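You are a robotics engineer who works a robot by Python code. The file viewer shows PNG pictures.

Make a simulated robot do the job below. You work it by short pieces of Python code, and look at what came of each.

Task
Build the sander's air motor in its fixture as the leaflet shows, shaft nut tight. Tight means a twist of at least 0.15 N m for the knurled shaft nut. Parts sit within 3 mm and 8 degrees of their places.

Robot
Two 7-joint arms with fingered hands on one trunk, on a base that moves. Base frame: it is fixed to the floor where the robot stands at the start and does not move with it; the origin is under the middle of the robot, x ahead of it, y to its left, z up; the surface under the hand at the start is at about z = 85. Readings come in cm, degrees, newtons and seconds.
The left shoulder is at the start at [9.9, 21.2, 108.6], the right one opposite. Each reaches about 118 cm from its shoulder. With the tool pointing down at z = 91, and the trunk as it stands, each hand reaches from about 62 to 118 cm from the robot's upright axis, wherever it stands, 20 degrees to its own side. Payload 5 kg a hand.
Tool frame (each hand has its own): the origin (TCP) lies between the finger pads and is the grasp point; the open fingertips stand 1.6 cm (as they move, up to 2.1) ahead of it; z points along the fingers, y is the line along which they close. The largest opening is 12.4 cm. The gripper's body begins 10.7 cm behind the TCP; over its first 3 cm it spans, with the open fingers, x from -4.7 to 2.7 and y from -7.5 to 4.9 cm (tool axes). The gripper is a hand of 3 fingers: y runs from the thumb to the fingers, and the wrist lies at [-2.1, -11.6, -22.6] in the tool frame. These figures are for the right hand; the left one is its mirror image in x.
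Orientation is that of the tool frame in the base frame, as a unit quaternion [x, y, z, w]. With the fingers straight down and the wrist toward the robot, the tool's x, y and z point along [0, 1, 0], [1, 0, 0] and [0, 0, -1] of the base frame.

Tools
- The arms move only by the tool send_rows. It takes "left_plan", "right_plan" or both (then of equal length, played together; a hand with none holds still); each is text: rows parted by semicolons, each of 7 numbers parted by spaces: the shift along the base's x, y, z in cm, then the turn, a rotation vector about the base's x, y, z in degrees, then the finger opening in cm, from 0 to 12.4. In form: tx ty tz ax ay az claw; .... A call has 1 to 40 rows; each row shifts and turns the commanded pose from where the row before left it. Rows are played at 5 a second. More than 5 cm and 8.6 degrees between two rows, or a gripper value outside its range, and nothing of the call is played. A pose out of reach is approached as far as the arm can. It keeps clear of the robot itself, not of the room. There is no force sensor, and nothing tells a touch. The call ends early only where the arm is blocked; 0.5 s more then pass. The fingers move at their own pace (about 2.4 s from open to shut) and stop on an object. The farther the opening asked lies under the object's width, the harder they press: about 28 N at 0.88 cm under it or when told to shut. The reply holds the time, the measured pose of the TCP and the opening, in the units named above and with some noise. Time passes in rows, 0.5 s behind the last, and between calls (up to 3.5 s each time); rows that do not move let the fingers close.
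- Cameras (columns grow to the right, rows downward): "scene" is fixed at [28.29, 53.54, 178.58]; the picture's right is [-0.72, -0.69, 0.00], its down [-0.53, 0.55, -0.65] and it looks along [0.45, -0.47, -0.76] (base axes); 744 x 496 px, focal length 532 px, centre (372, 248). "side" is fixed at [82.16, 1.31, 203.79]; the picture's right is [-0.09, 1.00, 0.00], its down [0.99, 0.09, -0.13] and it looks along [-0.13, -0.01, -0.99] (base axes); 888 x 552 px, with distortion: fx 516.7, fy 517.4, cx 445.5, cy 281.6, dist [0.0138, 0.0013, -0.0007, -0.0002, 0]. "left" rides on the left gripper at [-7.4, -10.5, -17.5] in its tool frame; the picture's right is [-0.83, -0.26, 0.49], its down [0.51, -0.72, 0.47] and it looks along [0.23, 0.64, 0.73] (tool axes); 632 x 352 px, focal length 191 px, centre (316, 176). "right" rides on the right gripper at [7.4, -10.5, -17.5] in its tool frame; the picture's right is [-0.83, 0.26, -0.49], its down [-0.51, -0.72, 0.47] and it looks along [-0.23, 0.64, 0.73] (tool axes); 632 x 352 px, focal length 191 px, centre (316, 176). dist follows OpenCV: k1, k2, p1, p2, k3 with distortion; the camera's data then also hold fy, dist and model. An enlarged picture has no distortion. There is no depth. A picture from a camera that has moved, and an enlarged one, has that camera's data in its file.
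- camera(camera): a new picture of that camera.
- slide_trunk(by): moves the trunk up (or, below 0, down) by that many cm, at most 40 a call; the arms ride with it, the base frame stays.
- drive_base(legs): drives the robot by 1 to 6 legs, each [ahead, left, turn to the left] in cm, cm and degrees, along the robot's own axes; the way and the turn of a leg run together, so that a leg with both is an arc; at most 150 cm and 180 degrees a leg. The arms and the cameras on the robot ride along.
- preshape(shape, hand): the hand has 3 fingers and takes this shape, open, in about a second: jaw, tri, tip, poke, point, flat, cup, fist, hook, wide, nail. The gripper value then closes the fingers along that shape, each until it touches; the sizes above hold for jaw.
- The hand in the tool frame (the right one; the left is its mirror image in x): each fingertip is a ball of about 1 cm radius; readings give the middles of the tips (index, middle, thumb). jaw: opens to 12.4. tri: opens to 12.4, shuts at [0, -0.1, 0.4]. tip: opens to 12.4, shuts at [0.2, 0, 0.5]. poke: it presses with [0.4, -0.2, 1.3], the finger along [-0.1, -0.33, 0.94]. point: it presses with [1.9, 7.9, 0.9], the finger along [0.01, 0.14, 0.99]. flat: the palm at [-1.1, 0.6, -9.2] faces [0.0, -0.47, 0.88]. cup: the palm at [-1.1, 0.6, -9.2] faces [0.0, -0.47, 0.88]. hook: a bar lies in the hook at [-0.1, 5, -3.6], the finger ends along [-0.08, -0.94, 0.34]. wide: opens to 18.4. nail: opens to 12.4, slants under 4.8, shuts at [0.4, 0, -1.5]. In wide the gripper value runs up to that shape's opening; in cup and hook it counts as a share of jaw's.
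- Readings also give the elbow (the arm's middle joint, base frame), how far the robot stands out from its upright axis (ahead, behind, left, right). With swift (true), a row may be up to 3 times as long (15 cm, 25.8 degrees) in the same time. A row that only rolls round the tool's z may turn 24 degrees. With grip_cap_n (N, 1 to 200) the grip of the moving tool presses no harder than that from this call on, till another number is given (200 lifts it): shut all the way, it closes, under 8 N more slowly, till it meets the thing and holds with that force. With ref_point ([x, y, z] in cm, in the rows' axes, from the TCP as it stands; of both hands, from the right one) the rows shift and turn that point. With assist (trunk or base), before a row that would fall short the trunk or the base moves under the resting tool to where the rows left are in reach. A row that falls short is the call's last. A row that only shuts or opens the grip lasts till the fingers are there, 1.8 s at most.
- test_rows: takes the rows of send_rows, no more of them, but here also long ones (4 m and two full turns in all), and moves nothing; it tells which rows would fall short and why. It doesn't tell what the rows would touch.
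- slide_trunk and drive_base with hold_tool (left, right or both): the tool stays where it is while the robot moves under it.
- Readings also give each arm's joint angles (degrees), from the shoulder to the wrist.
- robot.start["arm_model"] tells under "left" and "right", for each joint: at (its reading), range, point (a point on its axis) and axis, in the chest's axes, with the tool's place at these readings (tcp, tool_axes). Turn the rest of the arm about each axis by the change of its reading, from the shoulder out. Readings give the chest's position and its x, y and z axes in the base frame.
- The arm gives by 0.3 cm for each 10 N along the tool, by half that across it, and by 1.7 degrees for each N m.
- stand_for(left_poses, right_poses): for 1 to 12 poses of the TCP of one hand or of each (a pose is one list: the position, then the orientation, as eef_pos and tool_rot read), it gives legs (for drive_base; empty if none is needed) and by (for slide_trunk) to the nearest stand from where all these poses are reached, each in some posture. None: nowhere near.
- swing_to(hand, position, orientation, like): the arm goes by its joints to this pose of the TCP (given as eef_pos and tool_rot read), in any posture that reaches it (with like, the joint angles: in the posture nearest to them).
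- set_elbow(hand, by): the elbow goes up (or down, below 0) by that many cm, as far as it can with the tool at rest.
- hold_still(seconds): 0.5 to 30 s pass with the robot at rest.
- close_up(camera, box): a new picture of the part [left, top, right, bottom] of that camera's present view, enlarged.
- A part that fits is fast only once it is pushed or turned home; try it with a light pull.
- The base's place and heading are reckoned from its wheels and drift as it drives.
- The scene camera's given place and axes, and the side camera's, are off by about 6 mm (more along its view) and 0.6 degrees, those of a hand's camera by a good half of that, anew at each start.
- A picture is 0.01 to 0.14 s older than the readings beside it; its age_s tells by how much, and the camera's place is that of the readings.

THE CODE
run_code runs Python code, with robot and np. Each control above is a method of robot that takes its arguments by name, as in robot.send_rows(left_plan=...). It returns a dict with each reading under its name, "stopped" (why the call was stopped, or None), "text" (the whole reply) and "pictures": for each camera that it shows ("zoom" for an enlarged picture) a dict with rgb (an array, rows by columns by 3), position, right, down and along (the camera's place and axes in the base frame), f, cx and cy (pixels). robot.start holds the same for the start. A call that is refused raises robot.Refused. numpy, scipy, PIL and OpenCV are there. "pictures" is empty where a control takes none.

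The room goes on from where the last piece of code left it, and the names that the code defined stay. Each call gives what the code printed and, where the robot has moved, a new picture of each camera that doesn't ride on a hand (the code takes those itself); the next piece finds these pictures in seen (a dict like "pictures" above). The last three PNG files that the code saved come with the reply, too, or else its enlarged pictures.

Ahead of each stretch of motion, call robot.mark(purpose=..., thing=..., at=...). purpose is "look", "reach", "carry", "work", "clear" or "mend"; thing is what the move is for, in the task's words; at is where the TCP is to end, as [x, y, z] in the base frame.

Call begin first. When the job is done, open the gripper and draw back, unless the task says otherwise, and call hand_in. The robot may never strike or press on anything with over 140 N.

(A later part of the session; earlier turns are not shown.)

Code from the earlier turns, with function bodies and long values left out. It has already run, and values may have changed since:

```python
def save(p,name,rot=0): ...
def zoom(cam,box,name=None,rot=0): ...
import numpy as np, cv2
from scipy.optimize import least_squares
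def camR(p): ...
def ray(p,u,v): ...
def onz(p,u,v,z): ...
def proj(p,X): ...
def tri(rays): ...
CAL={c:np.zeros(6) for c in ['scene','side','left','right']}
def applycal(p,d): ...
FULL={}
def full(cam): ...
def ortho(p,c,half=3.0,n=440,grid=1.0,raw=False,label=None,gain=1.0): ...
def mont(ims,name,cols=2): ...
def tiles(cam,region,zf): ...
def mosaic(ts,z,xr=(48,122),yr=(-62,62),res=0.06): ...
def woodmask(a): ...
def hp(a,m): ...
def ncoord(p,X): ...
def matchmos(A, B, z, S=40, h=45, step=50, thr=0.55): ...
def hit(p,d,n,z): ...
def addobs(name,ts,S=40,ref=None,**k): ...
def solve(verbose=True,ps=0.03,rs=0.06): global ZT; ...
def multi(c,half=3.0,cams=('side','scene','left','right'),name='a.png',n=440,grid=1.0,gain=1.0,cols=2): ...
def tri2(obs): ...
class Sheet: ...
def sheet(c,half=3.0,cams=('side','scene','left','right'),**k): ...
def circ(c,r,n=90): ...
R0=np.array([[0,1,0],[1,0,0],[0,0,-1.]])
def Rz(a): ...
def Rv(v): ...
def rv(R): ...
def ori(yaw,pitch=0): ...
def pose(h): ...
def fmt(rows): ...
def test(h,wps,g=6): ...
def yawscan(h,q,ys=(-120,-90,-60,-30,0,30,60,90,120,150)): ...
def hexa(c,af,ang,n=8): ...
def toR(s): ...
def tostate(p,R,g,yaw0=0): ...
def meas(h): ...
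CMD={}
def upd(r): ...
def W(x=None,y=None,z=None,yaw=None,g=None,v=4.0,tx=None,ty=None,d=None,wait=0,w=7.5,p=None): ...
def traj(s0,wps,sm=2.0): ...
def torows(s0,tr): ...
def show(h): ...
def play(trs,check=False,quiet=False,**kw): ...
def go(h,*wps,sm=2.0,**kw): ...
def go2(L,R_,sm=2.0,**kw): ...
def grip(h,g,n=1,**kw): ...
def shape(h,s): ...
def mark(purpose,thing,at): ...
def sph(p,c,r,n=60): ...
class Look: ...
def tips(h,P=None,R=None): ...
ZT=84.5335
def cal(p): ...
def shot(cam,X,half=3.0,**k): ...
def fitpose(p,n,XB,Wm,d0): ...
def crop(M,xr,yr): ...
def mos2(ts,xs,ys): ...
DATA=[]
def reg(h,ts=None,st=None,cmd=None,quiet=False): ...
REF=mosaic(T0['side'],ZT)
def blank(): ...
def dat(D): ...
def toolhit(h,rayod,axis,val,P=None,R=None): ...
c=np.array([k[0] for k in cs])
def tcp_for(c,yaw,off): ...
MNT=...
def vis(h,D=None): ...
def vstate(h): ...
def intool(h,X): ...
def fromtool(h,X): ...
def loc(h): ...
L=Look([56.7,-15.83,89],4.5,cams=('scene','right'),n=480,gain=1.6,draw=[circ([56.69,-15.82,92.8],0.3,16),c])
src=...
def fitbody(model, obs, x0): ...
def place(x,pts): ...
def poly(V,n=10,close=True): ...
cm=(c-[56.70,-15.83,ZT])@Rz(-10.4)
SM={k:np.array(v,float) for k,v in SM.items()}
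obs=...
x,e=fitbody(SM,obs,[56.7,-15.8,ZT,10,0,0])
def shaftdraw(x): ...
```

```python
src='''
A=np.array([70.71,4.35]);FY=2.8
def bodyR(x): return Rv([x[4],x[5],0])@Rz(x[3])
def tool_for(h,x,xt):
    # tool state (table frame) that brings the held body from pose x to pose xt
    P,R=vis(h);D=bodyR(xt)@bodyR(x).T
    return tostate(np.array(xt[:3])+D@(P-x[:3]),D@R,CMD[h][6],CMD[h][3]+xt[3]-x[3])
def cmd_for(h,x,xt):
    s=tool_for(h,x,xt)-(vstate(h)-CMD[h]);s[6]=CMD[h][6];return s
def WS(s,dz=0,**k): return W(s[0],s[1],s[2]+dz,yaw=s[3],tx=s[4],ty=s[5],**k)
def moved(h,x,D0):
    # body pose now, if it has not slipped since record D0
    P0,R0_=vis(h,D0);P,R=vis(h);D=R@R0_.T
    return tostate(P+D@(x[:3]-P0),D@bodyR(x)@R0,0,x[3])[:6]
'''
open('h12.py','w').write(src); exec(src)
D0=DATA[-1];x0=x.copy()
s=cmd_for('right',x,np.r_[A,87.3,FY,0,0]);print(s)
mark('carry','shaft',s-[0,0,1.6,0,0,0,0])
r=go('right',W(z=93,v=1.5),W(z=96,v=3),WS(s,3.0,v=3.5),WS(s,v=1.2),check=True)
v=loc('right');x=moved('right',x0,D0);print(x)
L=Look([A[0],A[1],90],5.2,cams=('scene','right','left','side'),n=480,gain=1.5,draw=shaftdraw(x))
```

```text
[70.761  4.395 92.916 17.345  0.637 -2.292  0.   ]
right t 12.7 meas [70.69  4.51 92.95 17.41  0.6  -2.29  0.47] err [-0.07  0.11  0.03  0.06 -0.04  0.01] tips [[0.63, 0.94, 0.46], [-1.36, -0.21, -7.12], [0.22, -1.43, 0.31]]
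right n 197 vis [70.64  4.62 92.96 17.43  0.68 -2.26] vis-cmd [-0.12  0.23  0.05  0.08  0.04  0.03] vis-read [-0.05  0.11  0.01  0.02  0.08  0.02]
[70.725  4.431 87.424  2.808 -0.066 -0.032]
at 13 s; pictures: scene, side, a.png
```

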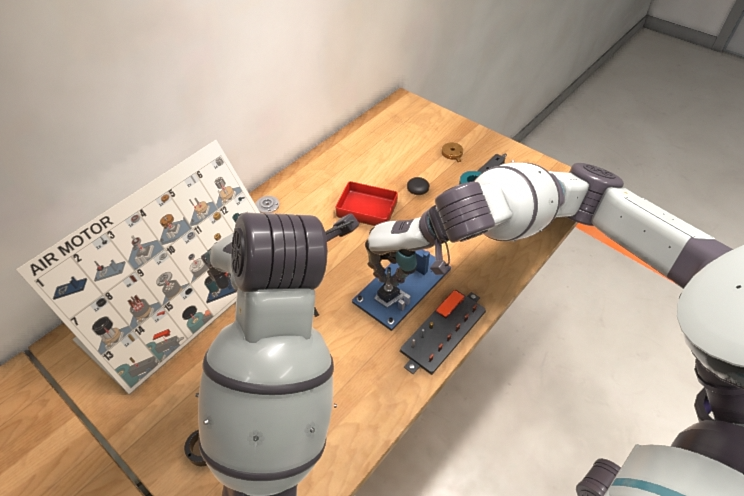

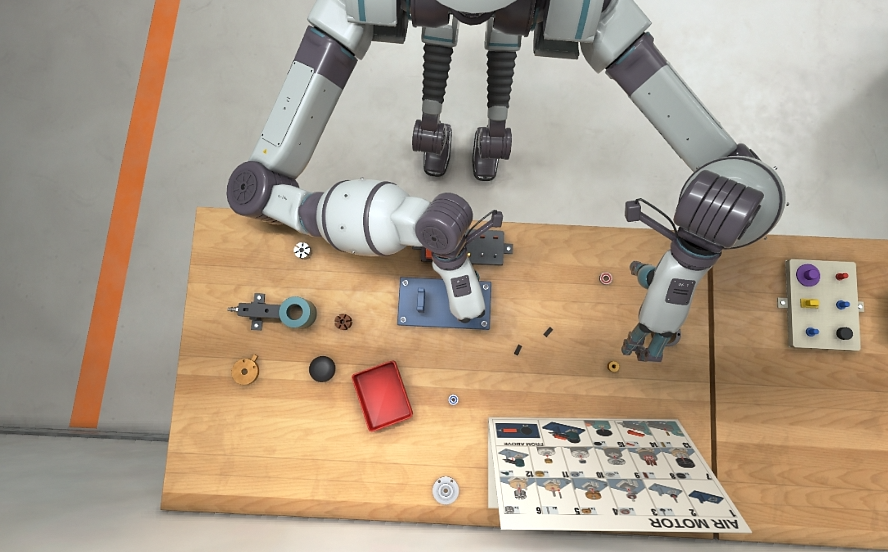

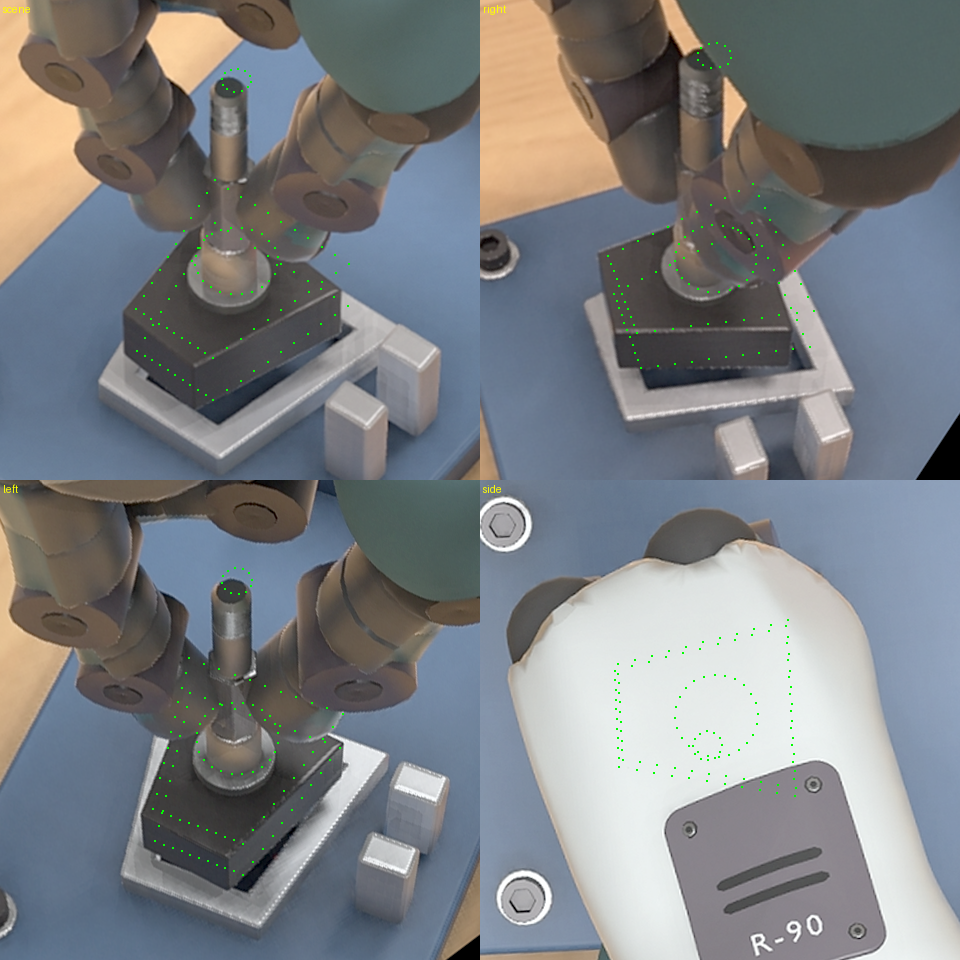

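```python
obs=[('a',L.ray(124,313)),('d',L.ray(196,367)),('c',L.ray(341,290)),('d0',L.ray(198,409)),('a0',L.ray(125,357)),('c0',L.ray(341,334)),('top',L.ray(229,87)),('col',L.ray(230,273)),
     ('a',L.ray(599,250)),('d',L.ray(615,331)),('c',L.ray(793,328)),('d0',L.ray(618,367)),('c0',L.ray(790,365)),
     ('a',L.ray(142,813)),('d',L.ray(229,852)),('c',L.ray(341,737)),('d0',L.ray(230,889)),('a0',L.ray(144,850)),('top',L.ray(231,591)),('col',L.ray(234,757))]
x,e=fitbody(SM,obs,x);print(x,e)
pk=[[71.756,6.67,86.5],[72.782,2.766,86.5],[68.798,2.566,86.5],[69.438,6.553,86.5]]
L.plot(draw=shaftdraw(x)+[poly(pk)])
```

```text
[70.621  4.794 87.342 -3.507  1.388  1.035] [0.02 0.05 0.07 0.09 0.03 0.07 0.02 0.02 0.09 0.02 0.05 0.05 0.01 0.04 0.12 0.06 0.05 0.04 0.05 0.1 ]
at 13 s; pictures: a.png
```

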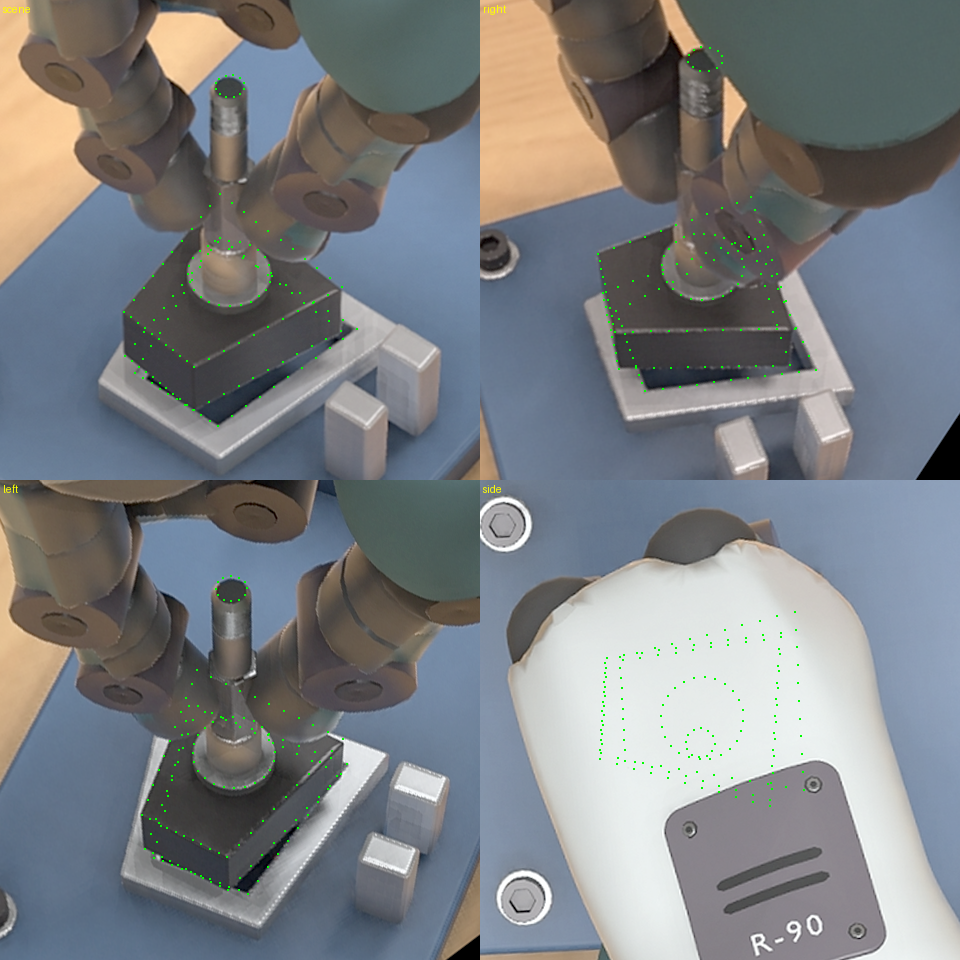

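```python
D0=DATA[-1];x0=x.copy()
s=cmd_for('right',x,np.r_[A,86.7,FY,0,0]);print(s)
r=go('right',WS(s,v=0.4,w=3))
v=loc('right');x=moved('right',x0,D0);print(x)
L=Look([A[0],A[1],88],4,cams=('scene','right','left'),n=440,cols=3,gain=1.5,draw=shaftdraw(x)[:2])
```

```text
[70.752  4.078 92.277 23.685 -0.383 -3.386  0.   ]
right t 14.1 meas [70.76  4.13 92.18 23.76 -0.48 -3.25  0.47] err [ 0.01  0.05 -0.1   0.08 -0.09  0.14] tips [[0.59, 0.89, 0.6], [-1.36, -0.21, -7.12], [0.32, -1.47, 0.29]]
right n 190 vis [70.69  4.23 92.28 23.72 -0.27 -3.28] vis-cmd [-0.06  0.15 -0.    0.04  0.12  0.11] vis-read [-0.07  0.1   0.1  -0.04  0.21 -0.03]
[70.759  4.277 86.651  2.755  0.081  0.078]
at 14 s; pictures: scene, side, a.png
```

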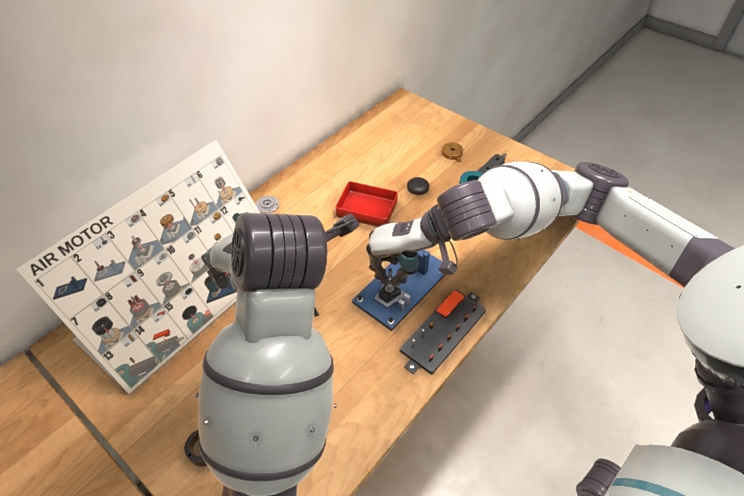

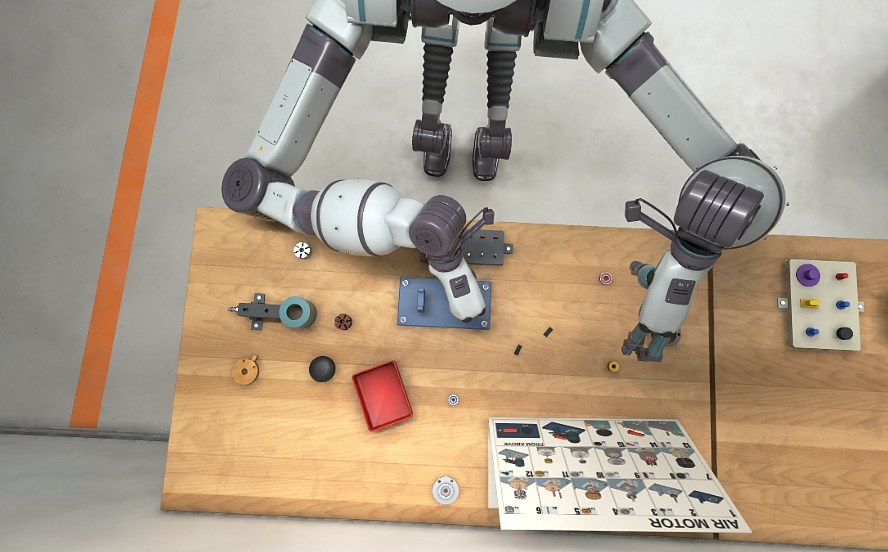

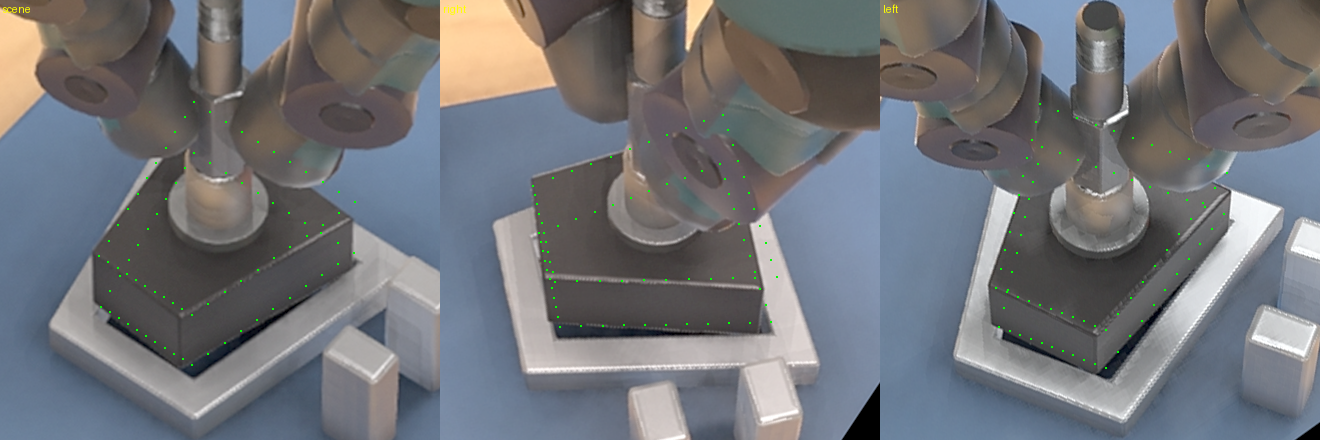

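```python
obs=[('a',L.ray(93,253)),('d',L.ray(180,316)),('c',L.ray(353,218)),('d0',L.ray(182,369)),('a0',L.ray(95,303)),('c0',L.ray(353,268)),('col',L.ray(218,205)),
     ('a',L.ray(531,179)),('d',L.ray(543,278)),('c',L.ray(763,288)),('d0',L.ray(547,322)),('c0',L.ray(760,334)),
     ('a',L.ray(989,287)),('d',L.ray(1096,334)),('c',L.ray(1230,191)),('d0',L.ray(1096,376)),('a0',L.ray(992,328)),('top',L.ray(1100,15)),('col',L.ray(1099,212))]
x,e=fitbody(SM,obs,x);print(x,e)
print(place(x,[SM[k+'0'] for k in 'abcd']));print(np.array(pk))
L.plot(draw=shaftdraw(x)[:2])
```

```text
[70.686  4.419 86.664 -1.841  0.711  0.252] [0.01 0.04 0.02 0.04 0.03 0.02 0.02 0.03 0.02 0.04 0.02 0.03 0.01 0.04 0.05 0.03 0.03 0.01 0.07]
[[71.815  6.574 86.685]
 [72.493  2.75  86.635]
 [68.775  2.87  86.653]
 [69.696  6.642 86.695]]
[[71.756  6.67  86.5  ]
 [72.782  2.766 86.5  ]
 [68.798  2.566 86.5  ]
 [69.438  6.553 86.5  ]]
at 14 s; pictures: a.png
```

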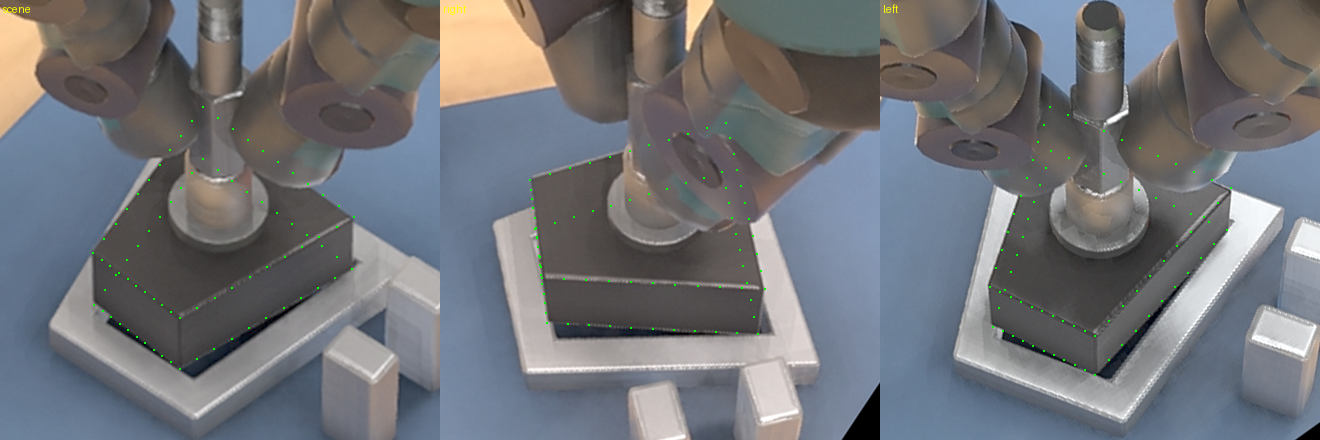

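```python
D0=DATA[-1];x0=x.copy()
s=cmd_for('right',x,np.r_[A,86.62,FY+0.8,0,0]);print(s)
r=go('right',WS(s,v=0.4,w=3,wait=2))
v=loc('right');x=moved('right',x0,D0);print(x)
L=Look([A[0],A[1],88],4,cams=('scene','right','left'),n=440,cols=3,gain=1.5,draw=shaftdraw(x)[:2])
```

```text
[70.763  4.077 92.235 29.146 -0.754 -3.715  0.   ]
right t 15.4 meas [70.62  4.26 92.3  29.02 -0.69 -4.11  0.47] err [-0.14  0.18  0.07 -0.13  0.06 -0.4 ] tips [[0.59, 0.89, 0.6], [-1.36, -0.21, -7.12], [0.32, -1.47, 0.29]]
right n 194 vis [70.6   4.28 92.24 29.08 -0.53 -3.9 ] vis-cmd [-0.17  0.2   0.01 -0.07  0.23 -0.19] vis-read [-0.02  0.02 -0.06  0.06  0.17  0.21]
[70.635  4.414 86.626  3.498  0.118 -0.297]
at 15 s; pictures: scene, side, a.png
```

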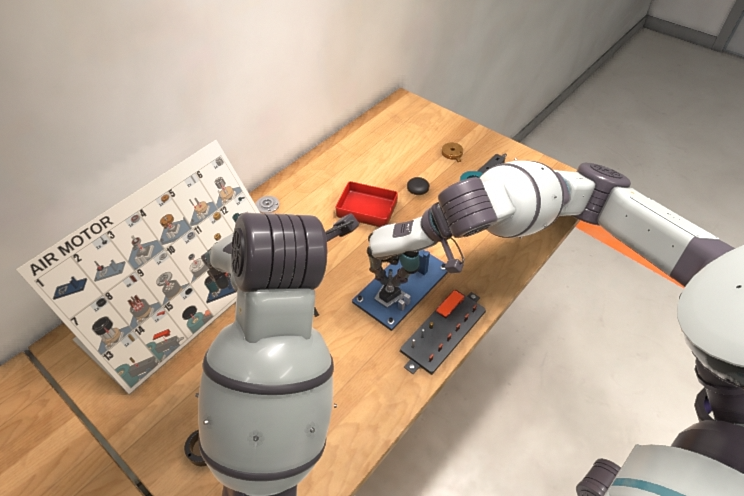

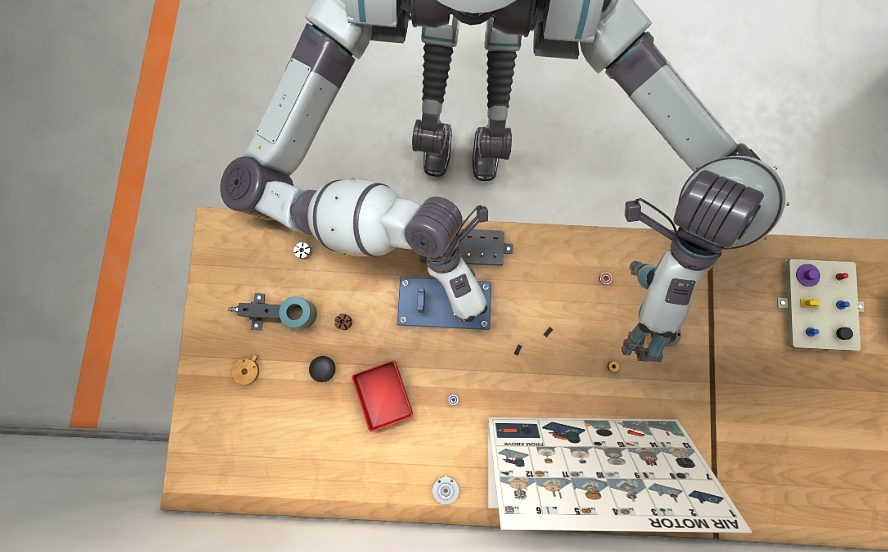

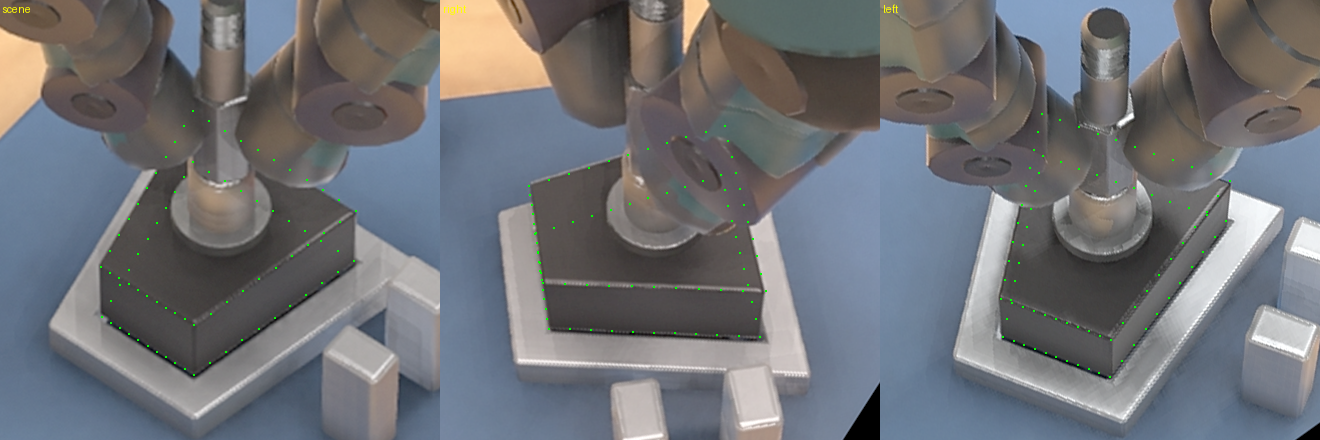

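```python
D0=DATA[-1];x0=x.copy()
s=cmd_for('right',x,np.r_[A,86.6,FY,0,0]);print(s)
r=go('right',WS(s,v=0.3,w=3),WS(s,-1.1,v=0.3))
v=loc('right');x=moved('right',x0,D0);print(x)
L=Look([A[0],A[1],88],4,cams=('scene','right','left'),n=440,cols=3,gain=1.5,draw=shaftdraw(np.r_[A,85.73,FY,0,0])[:1])
```

```text
[70.865  4.025 92.209 28.453 -0.916 -3.409  0.   ]
right t 16.9 meas [70.63  4.11 91.34 28.51 -1.09 -3.62  0.48] err [-0.24  0.08  0.23  0.05 -0.17 -0.21] tips [[0.55, 1.07, 0.62], [-1.36, -0.21, -7.12], [0.32, -1.47, 0.29]]
right n 183 vis [70.61  4.2  91.3  28.55 -0.83 -3.62] vis-cmd [-0.26  0.18  0.19  0.1   0.08 -0.21] vis-read [-0.02  0.09 -0.04  0.05  0.26  0.  ]
[70.621  4.31  85.683  2.966 -0.155 -0.02 ]
at 17 s; pictures: scene, side, a.png
```

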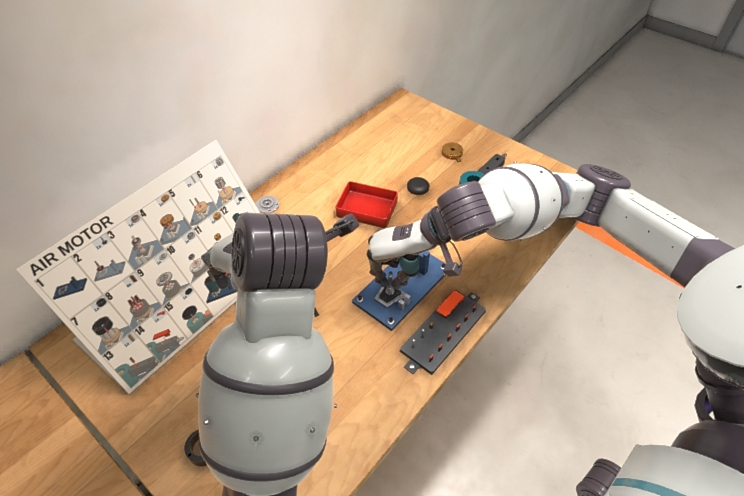

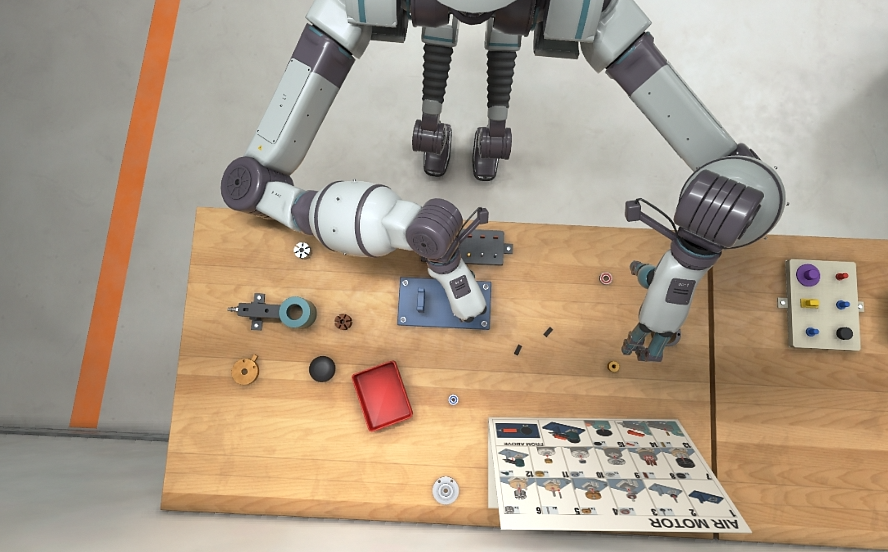

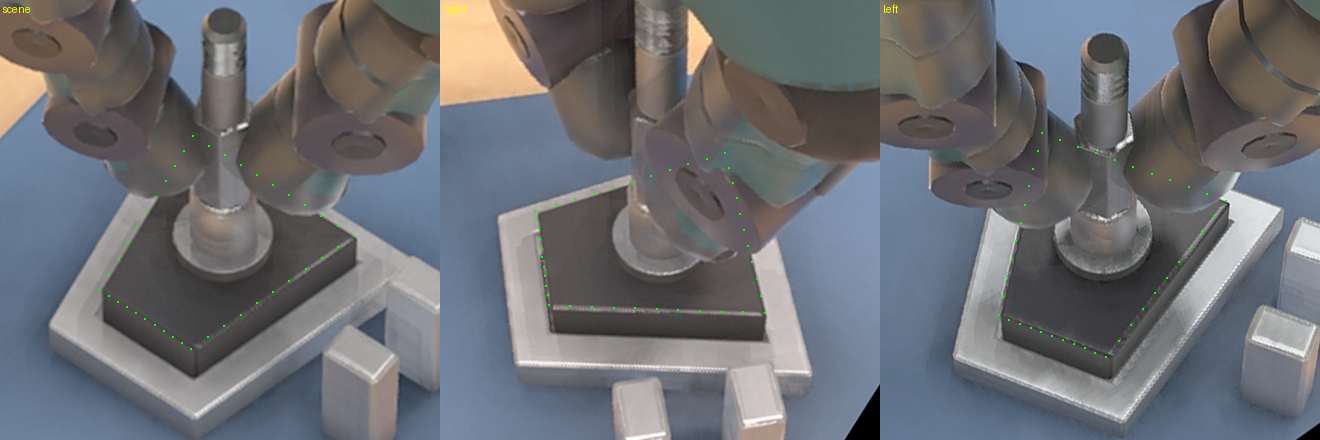

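```python
mark('clear','shaft',[70,-22,106])
r=grip('right',3.0)
r=shape('left','tri')
RB=np.array([61.465,36.365])
mark('reach','red bearing',[RB[0],RB[1],86.7])
r=go2([W(RB[0],RB[1],90.5,yaw=-20,g=4.2,v=3)],[W(z=98,v=2.5),W(70,-22,106,yaw=25,tx=0,ty=0,v=4)],check=True,grip_cap_n=200)
loc('right');loc('left')
tp=tips('left');print(tp)
L=Look([RB[0],RB[1],89],5.5,cams=('left','side','right'),n=440,cols=3,balls=[list(t)+[1.0] for t in tp],gain=1.6,draw=[circ([RB[0],RB[1],85.33],1.39,40)])
```

```text
right t 18.6 meas [70.61  4.14 91.12 28.51 -1.09 -3.62  3.07] err [-0.26  0.11  0.01  0.05 -0.17 -0.21] tips [[0.18, 2.52, 0.56], [-1.36, -0.54, -5.7], [-0.02, -2.65, 0.43]]
left t 19.5 meas [ 71.    32.96 114.05   0.08   0.     0.    12.22] err [0.   0.   0.   0.08 0.   0.  ] tips [[-1.26, 7.08, 0.37], [1.37, 7.09, 0.54], [0.02, -7.12, 0.15]]
left t 22.4 meas [ 61.45  36.37  90.57 -20.04   0.04  -0.25   3.98] err [-0.02  0.    0.07 -0.04  0.04 -0.25] tips [[-1.19, 2.86, 0.47], [1.19, 2.93, 0.42], [0.01, -2.85, 0.31]]
right t 22.4 meas [ 69.87 -21.64 106.16  25.16   0.19  -0.12   3.07] err [-0.13  0.36  0.16  0.16  0.19 -0.12] tips [[0.18, 2.52, 0.56], [-1.3, -0.35, -5.66], [-0.02, -2.65, 0.43]]
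right n 249 vis [ 69.97 -21.82 106.27  25.14   0.24  -0.11] vis-cmd [-0.03  0.18  0.27  0.14  0.24 -0.11] vis-read [ 0.1  -0.18  0.11 -0.02  0.04  0.01]
left n 187 vis [ 61.26  36.34  90.42 -19.94   0.05  -0.24] vis-cmd [-0.21 -0.02 -0.08  0.06  0.05 -0.24] vis-read [-0.19 -0.03 -0.15  0.1   0.01  0.02]
[[63.731 34.272 90.109]
 [64.612 36.484 90.164]
 [58.777 37.356 90.249]]
at 22 s; pictures: scene, side, a.png
```

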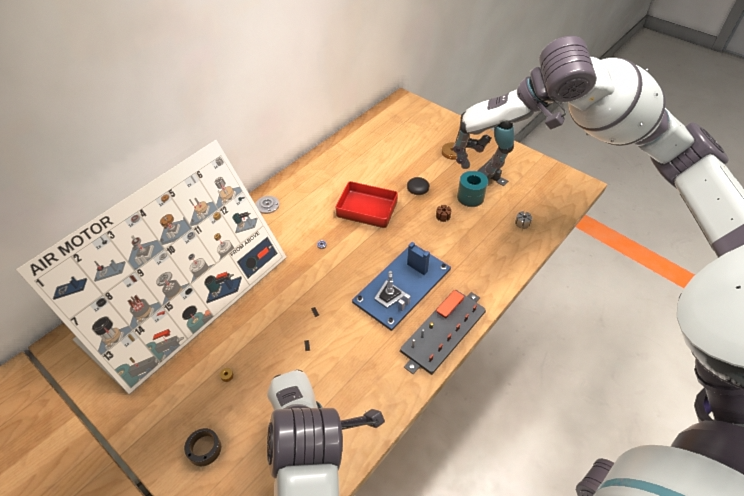

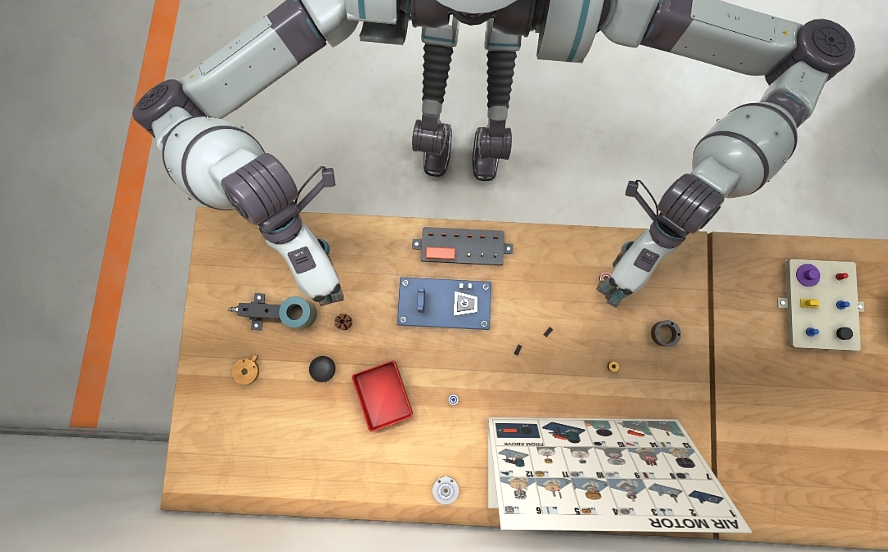

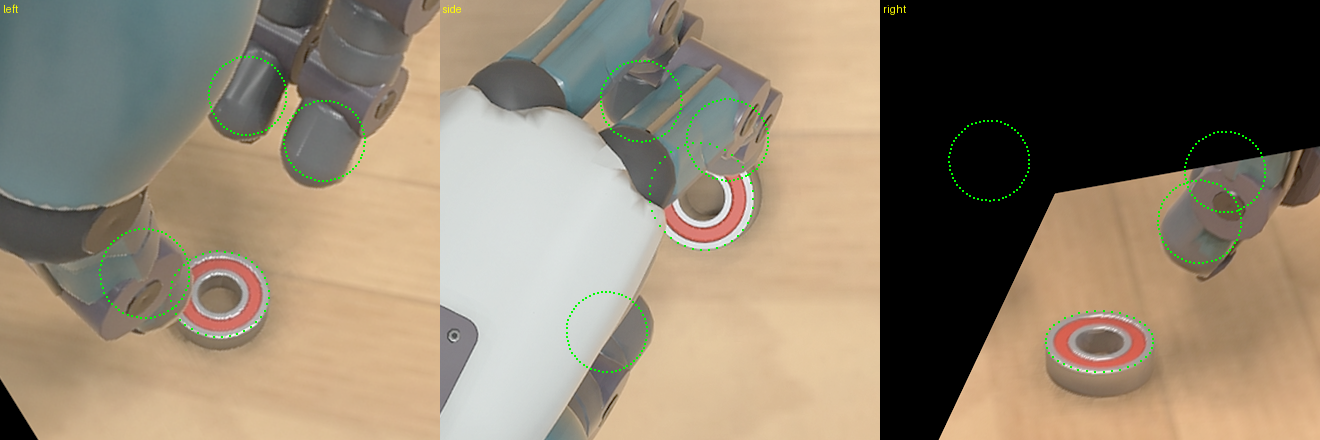

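```python
q=tcp_for(RB,-20,(0,0.25))+[0.1,0.0];print(q)
r=go('left',W(q[0],q[1],87.5,g=3.8,v=1.5),W(z=86.3,v=0.5))
loc('left')
tp=tips('left');print(tp)
L=Look([RB[0],RB[1],85.5],4,cams=('left','side','right'),n=440,cols=3,balls=[list(t)+[1.0] for t in tp],gain=1.6,draw=[circ([RB[0],RB[1],85.33],1.39,40)])
```

```text
[61.33  36.451]
left t 24.1 meas [ 61.25  36.52  86.68 -19.95   0.16  -0.03   3.76] err [-0.08  0.07  0.38  0.05  0.16 -0.03] tips [[-1.22, 2.94, 0.54], [1.18, 2.93, 0.52], [0.0, -2.85, 0.38]]
left n 169 vis [ 61.1   36.5   86.45 -19.87   0.14  -0.05] vis-cmd [-0.23  0.05  0.15  0.13  0.14 -0.05] vis-read [-0.15 -0.02 -0.23  0.08 -0.02 -0.02]
[[63.598 34.372 86.135]
 [64.407 36.631 86.162]
 [58.571 37.493 86.301]]
at 24 s; pictures: scene, side, a.png
```

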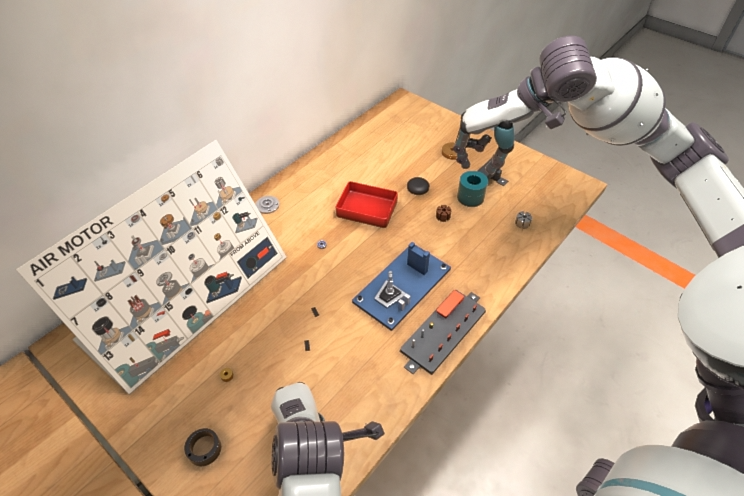

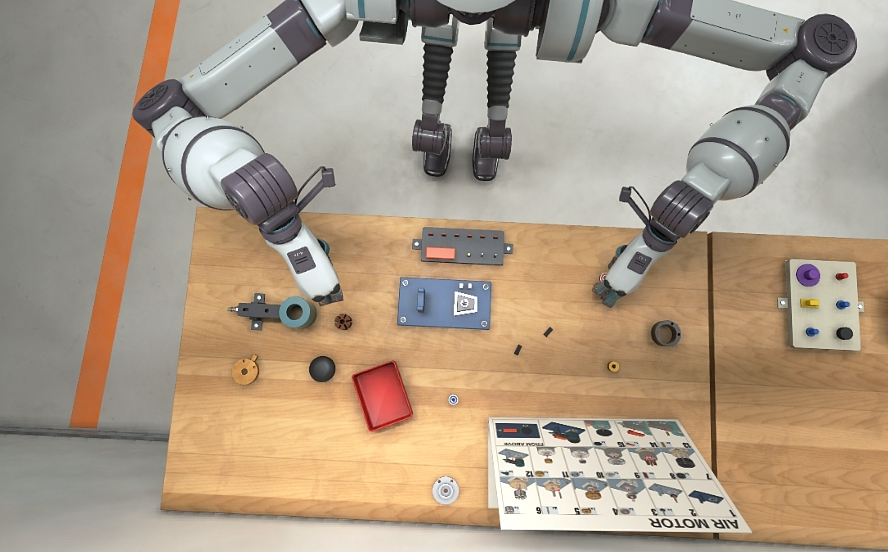

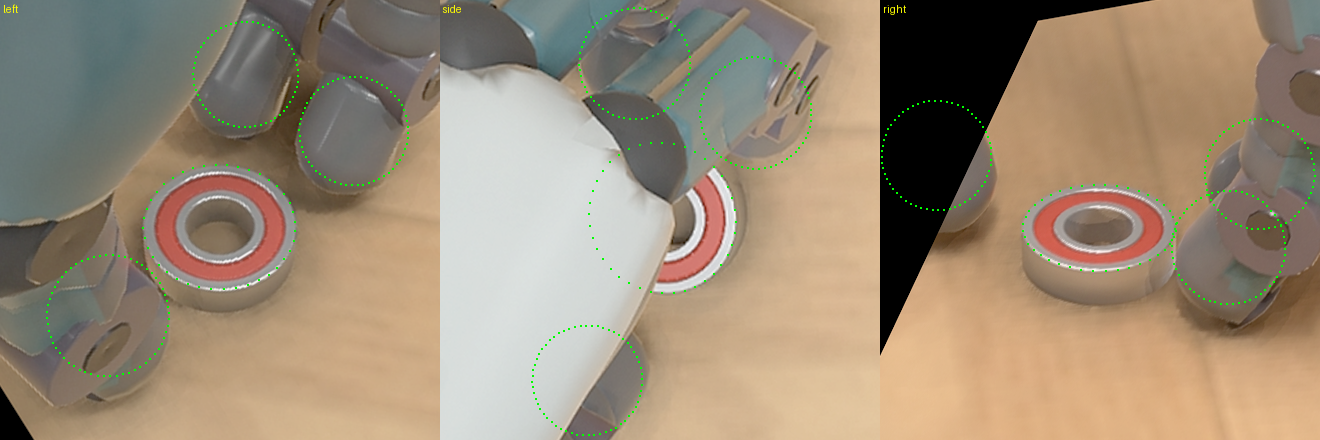

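```python
r=go('left',W(z=86.55,g=3.3,v=0.5),sm=1,quiet=True)
r=grip('left',0,grip_cap_n=10)
loc('left')
tp=tips('left');print(tp)
L=Look([RB[0],RB[1],85.5],4,cams=('left','side','right'),n=440,cols=3,gain=1.6,draw=[circ([RB[0],RB[1],85.33],1.39,40)])
```

```text
left t 25.8 meas [ 61.2   36.49  86.65 -19.95   0.28   0.2    1.84] err [-0.13  0.04  0.1   0.05  0.28  0.2 ] tips [[-1.31, 1.92, 0.56], [1.2, 1.81, 0.47], [0.04, -2.33, 0.35]]
left n 171 vis [ 61.    36.52  86.53 -19.9    0.16   0.09] vis-cmd [-0.33  0.06 -0.02  0.1   0.16  0.09] vis-read [-0.2   0.03 -0.12  0.05 -0.12 -0.11]
[[62.556 34.606 86.076]
 [63.309 37.003 86.175]
 [59.022 37.324 86.312]]
at 26 s; pictures: scene, side, a.png
```

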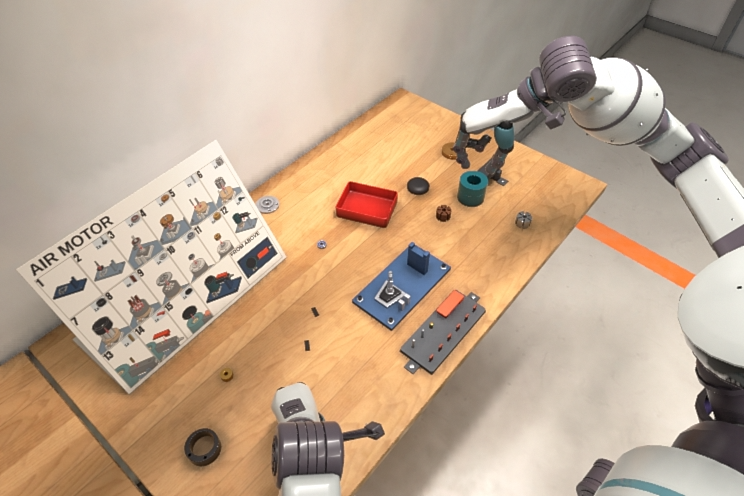

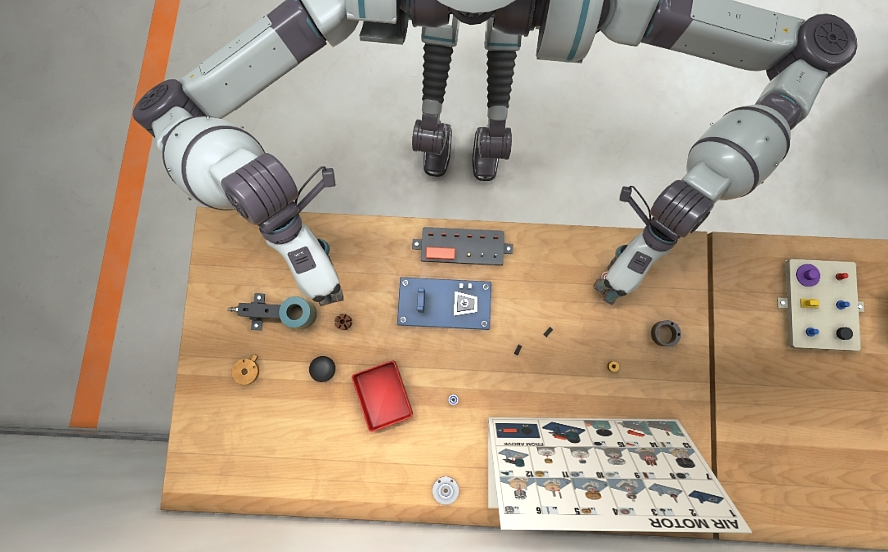

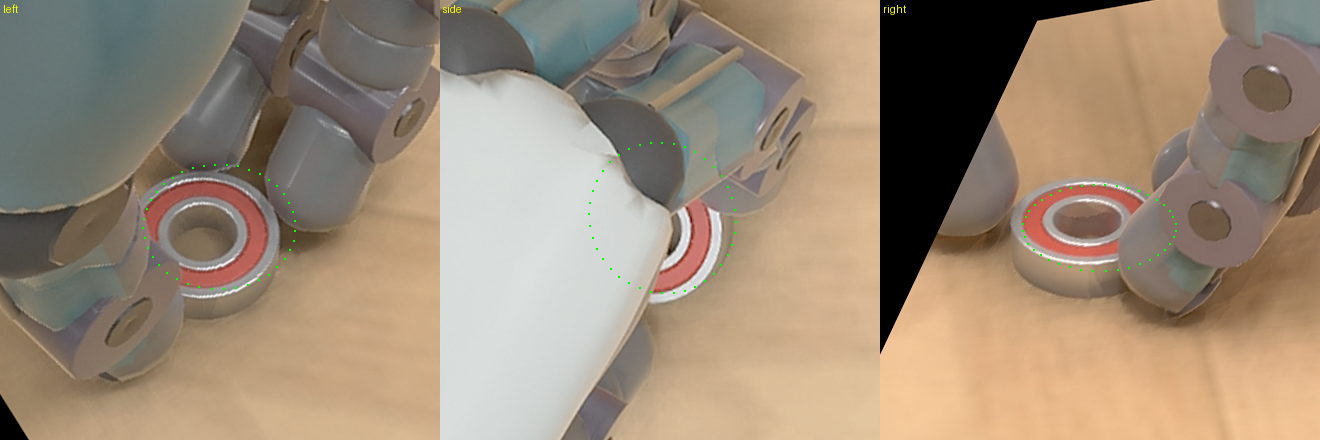

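```python
xb=np.r_[L.onz(202,233,85.33)[:2],ZT,0,0,0];print(xb,L.onz(1086,219,85.33));D0=DATA[-1]
Tn=tiles('side',[590,270,760,420],4)
a=mos2([dict(t,d=CAL['side']) for t in Tn],REF[1],REF[2])[0]
mo=woodmask(REF[0]);mn=woodmask(a);ref2=REF[0].copy();rep=(a.sum(-1)>0)&(REF[2][None,:]>39.5)&(REF[1][:,None]>62)&(REF[1][:,None]<86)
ref2[rep]=a[rep];REF=(ref2,REF[1],REF[2])
S1=sheet([A[0],A[1],93.95],1.2,cams=('side','scene','right','left'),n=300,cols=4,grid=0.5,draw=[circ([A[0],A[1],93.95],.3,24)])
cy=onz(cal(FULL['side']),666,333,87);print(cy)
S2=sheet([cy[0],cy[1],86.95],4,cams=('side','scene'),n=520,name='b.png',gain=1.8)
```

```text
[61.208 36.627 84.534  0.     0.     0.   ] [61.24  36.651 85.33 ]
[72.832 50.031 87.   ]
at 26 s; pictures: a.png, b.png
```

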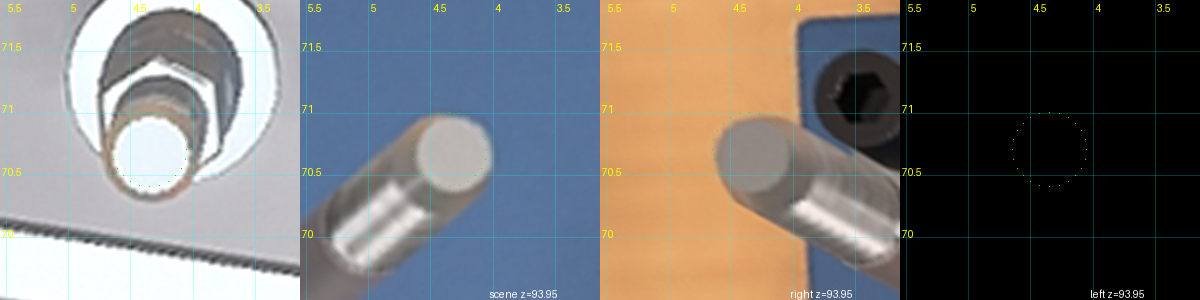

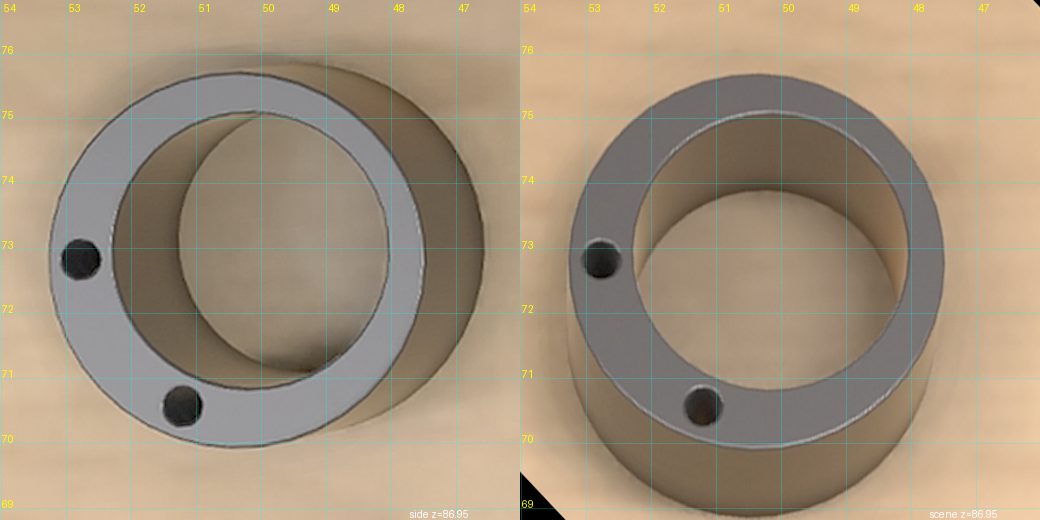

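```python
print(S1.tri((150,154),(454,154),(753,156)))
A=np.array([70.675,4.335])
xb[:2]=[61.22,36.64]
s=cmd_for('left',xb,np.r_[A,94.5,-25,0,0]);print(s)
mark('carry','red bearing',s-[0,0,6.9,0,0,0,0])
r=go('left',W(z=88,v=0.8),W(d=[1,-3,8],v=3),WS(s,1.8,v=4),WS(s,v=1.0),check=True)
loc('left');loc('right');x=moved('left',xb,D0);print(x)
def ringdraw(x,ro,ri,h): return [place(x,circ([0,0,h],ro,40)),place(x,circ([0,0,h],ri,24))]
L=Look([A[0],A[1],94.7],3.2,cams=('left','right','scene','side'),n=440,cols=2,gain=1.6,draw=ringdraw(x,1.39,.65,.8))
```

```text
(array([70.668,  4.33 , 93.952]), array([0.017, 0.013, 0.011]))
[ 70.753   4.25   96.516 -45.      0.023  -0.075   0.   ]
left t 29.7 meas [ 70.66   4.29  96.5  -44.97   0.34  -0.23   0.  ] err [-0.09  0.04 -0.02  0.03  0.32 -0.15] tips [[-1.2, 0.55, 0.47], [1.27, 0.51, 0.53], [-0.03, -0.65, 0.28]]
left n 155 vis [ 70.76   4.27  96.39 -44.8    0.12  -0.27] vis-cmd [ 0.01  0.02 -0.12  0.2   0.1  -0.2 ] vis-read [ 0.1  -0.02 -0.11  0.17 -0.22 -0.04]
right n 219 vis [ 70.04 -21.82 106.25  25.1    0.16  -0.08] vis-cmd [ 0.04  0.18  0.25  0.1   0.16 -0.08] vis-read [ 0.1  -0.09  0.15 -0.07  0.12  0.08]
[ 71.024   4.289  94.397 -24.898  -0.056  -0.289]
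at 30 s; pictures: scene, side, a.png
```

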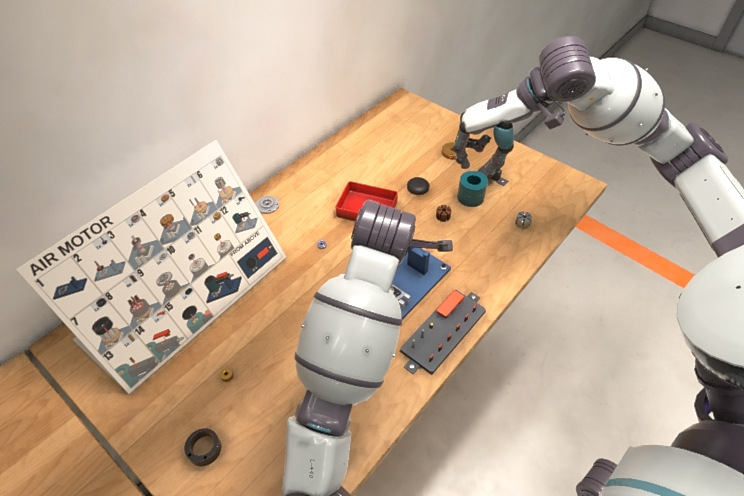

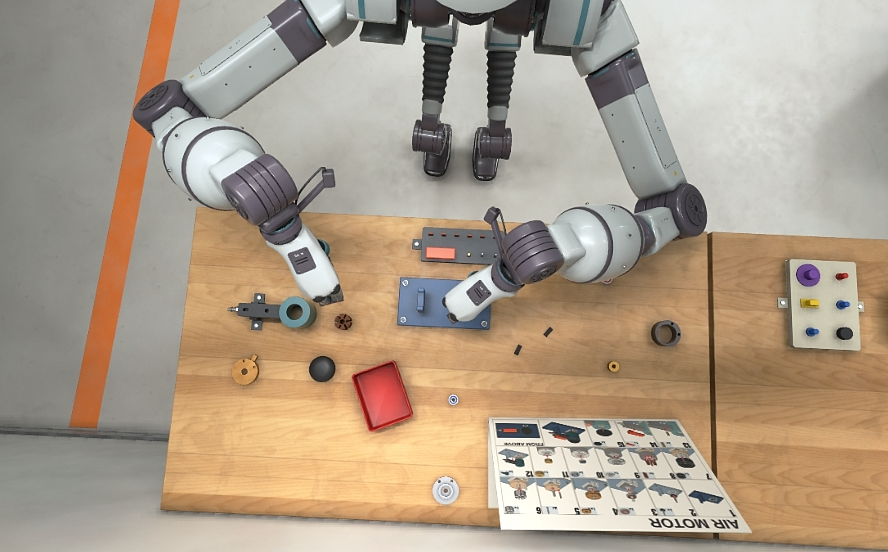

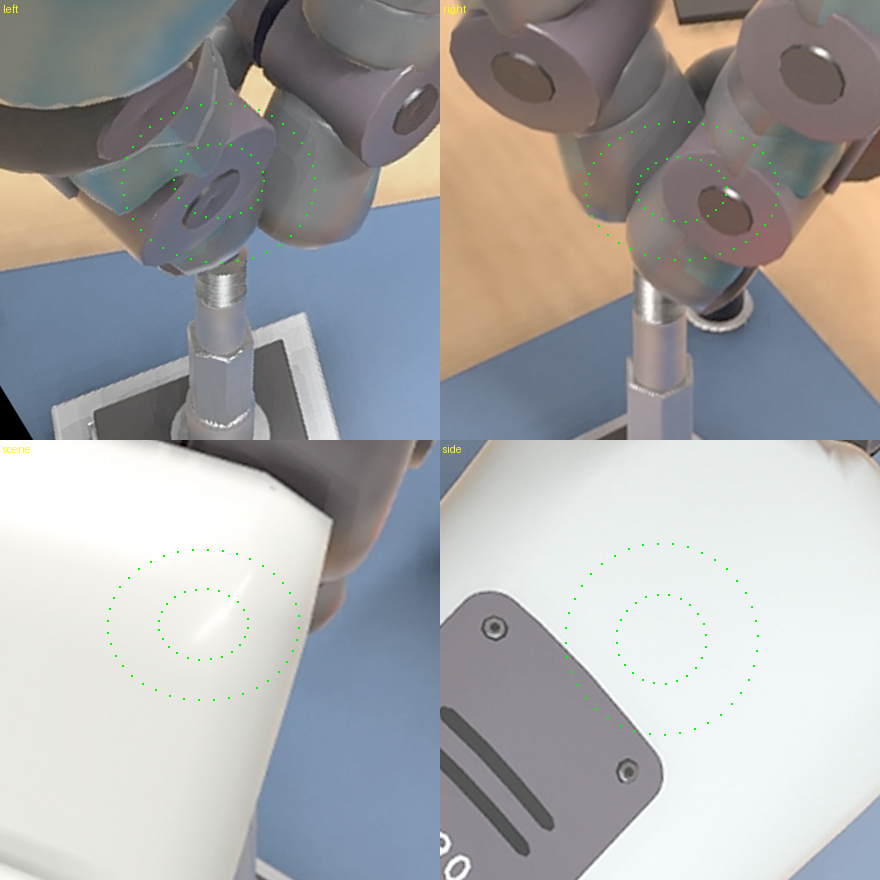

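```python
S1=sheet([RB[0],RB[1],85.33],4,cams=('side','right','scene'),n=400,cols=3,draw=[circ([RB[0],RB[1],85.33],1.39,40)])
```

```text
at 30 s; pictures: a.png
```

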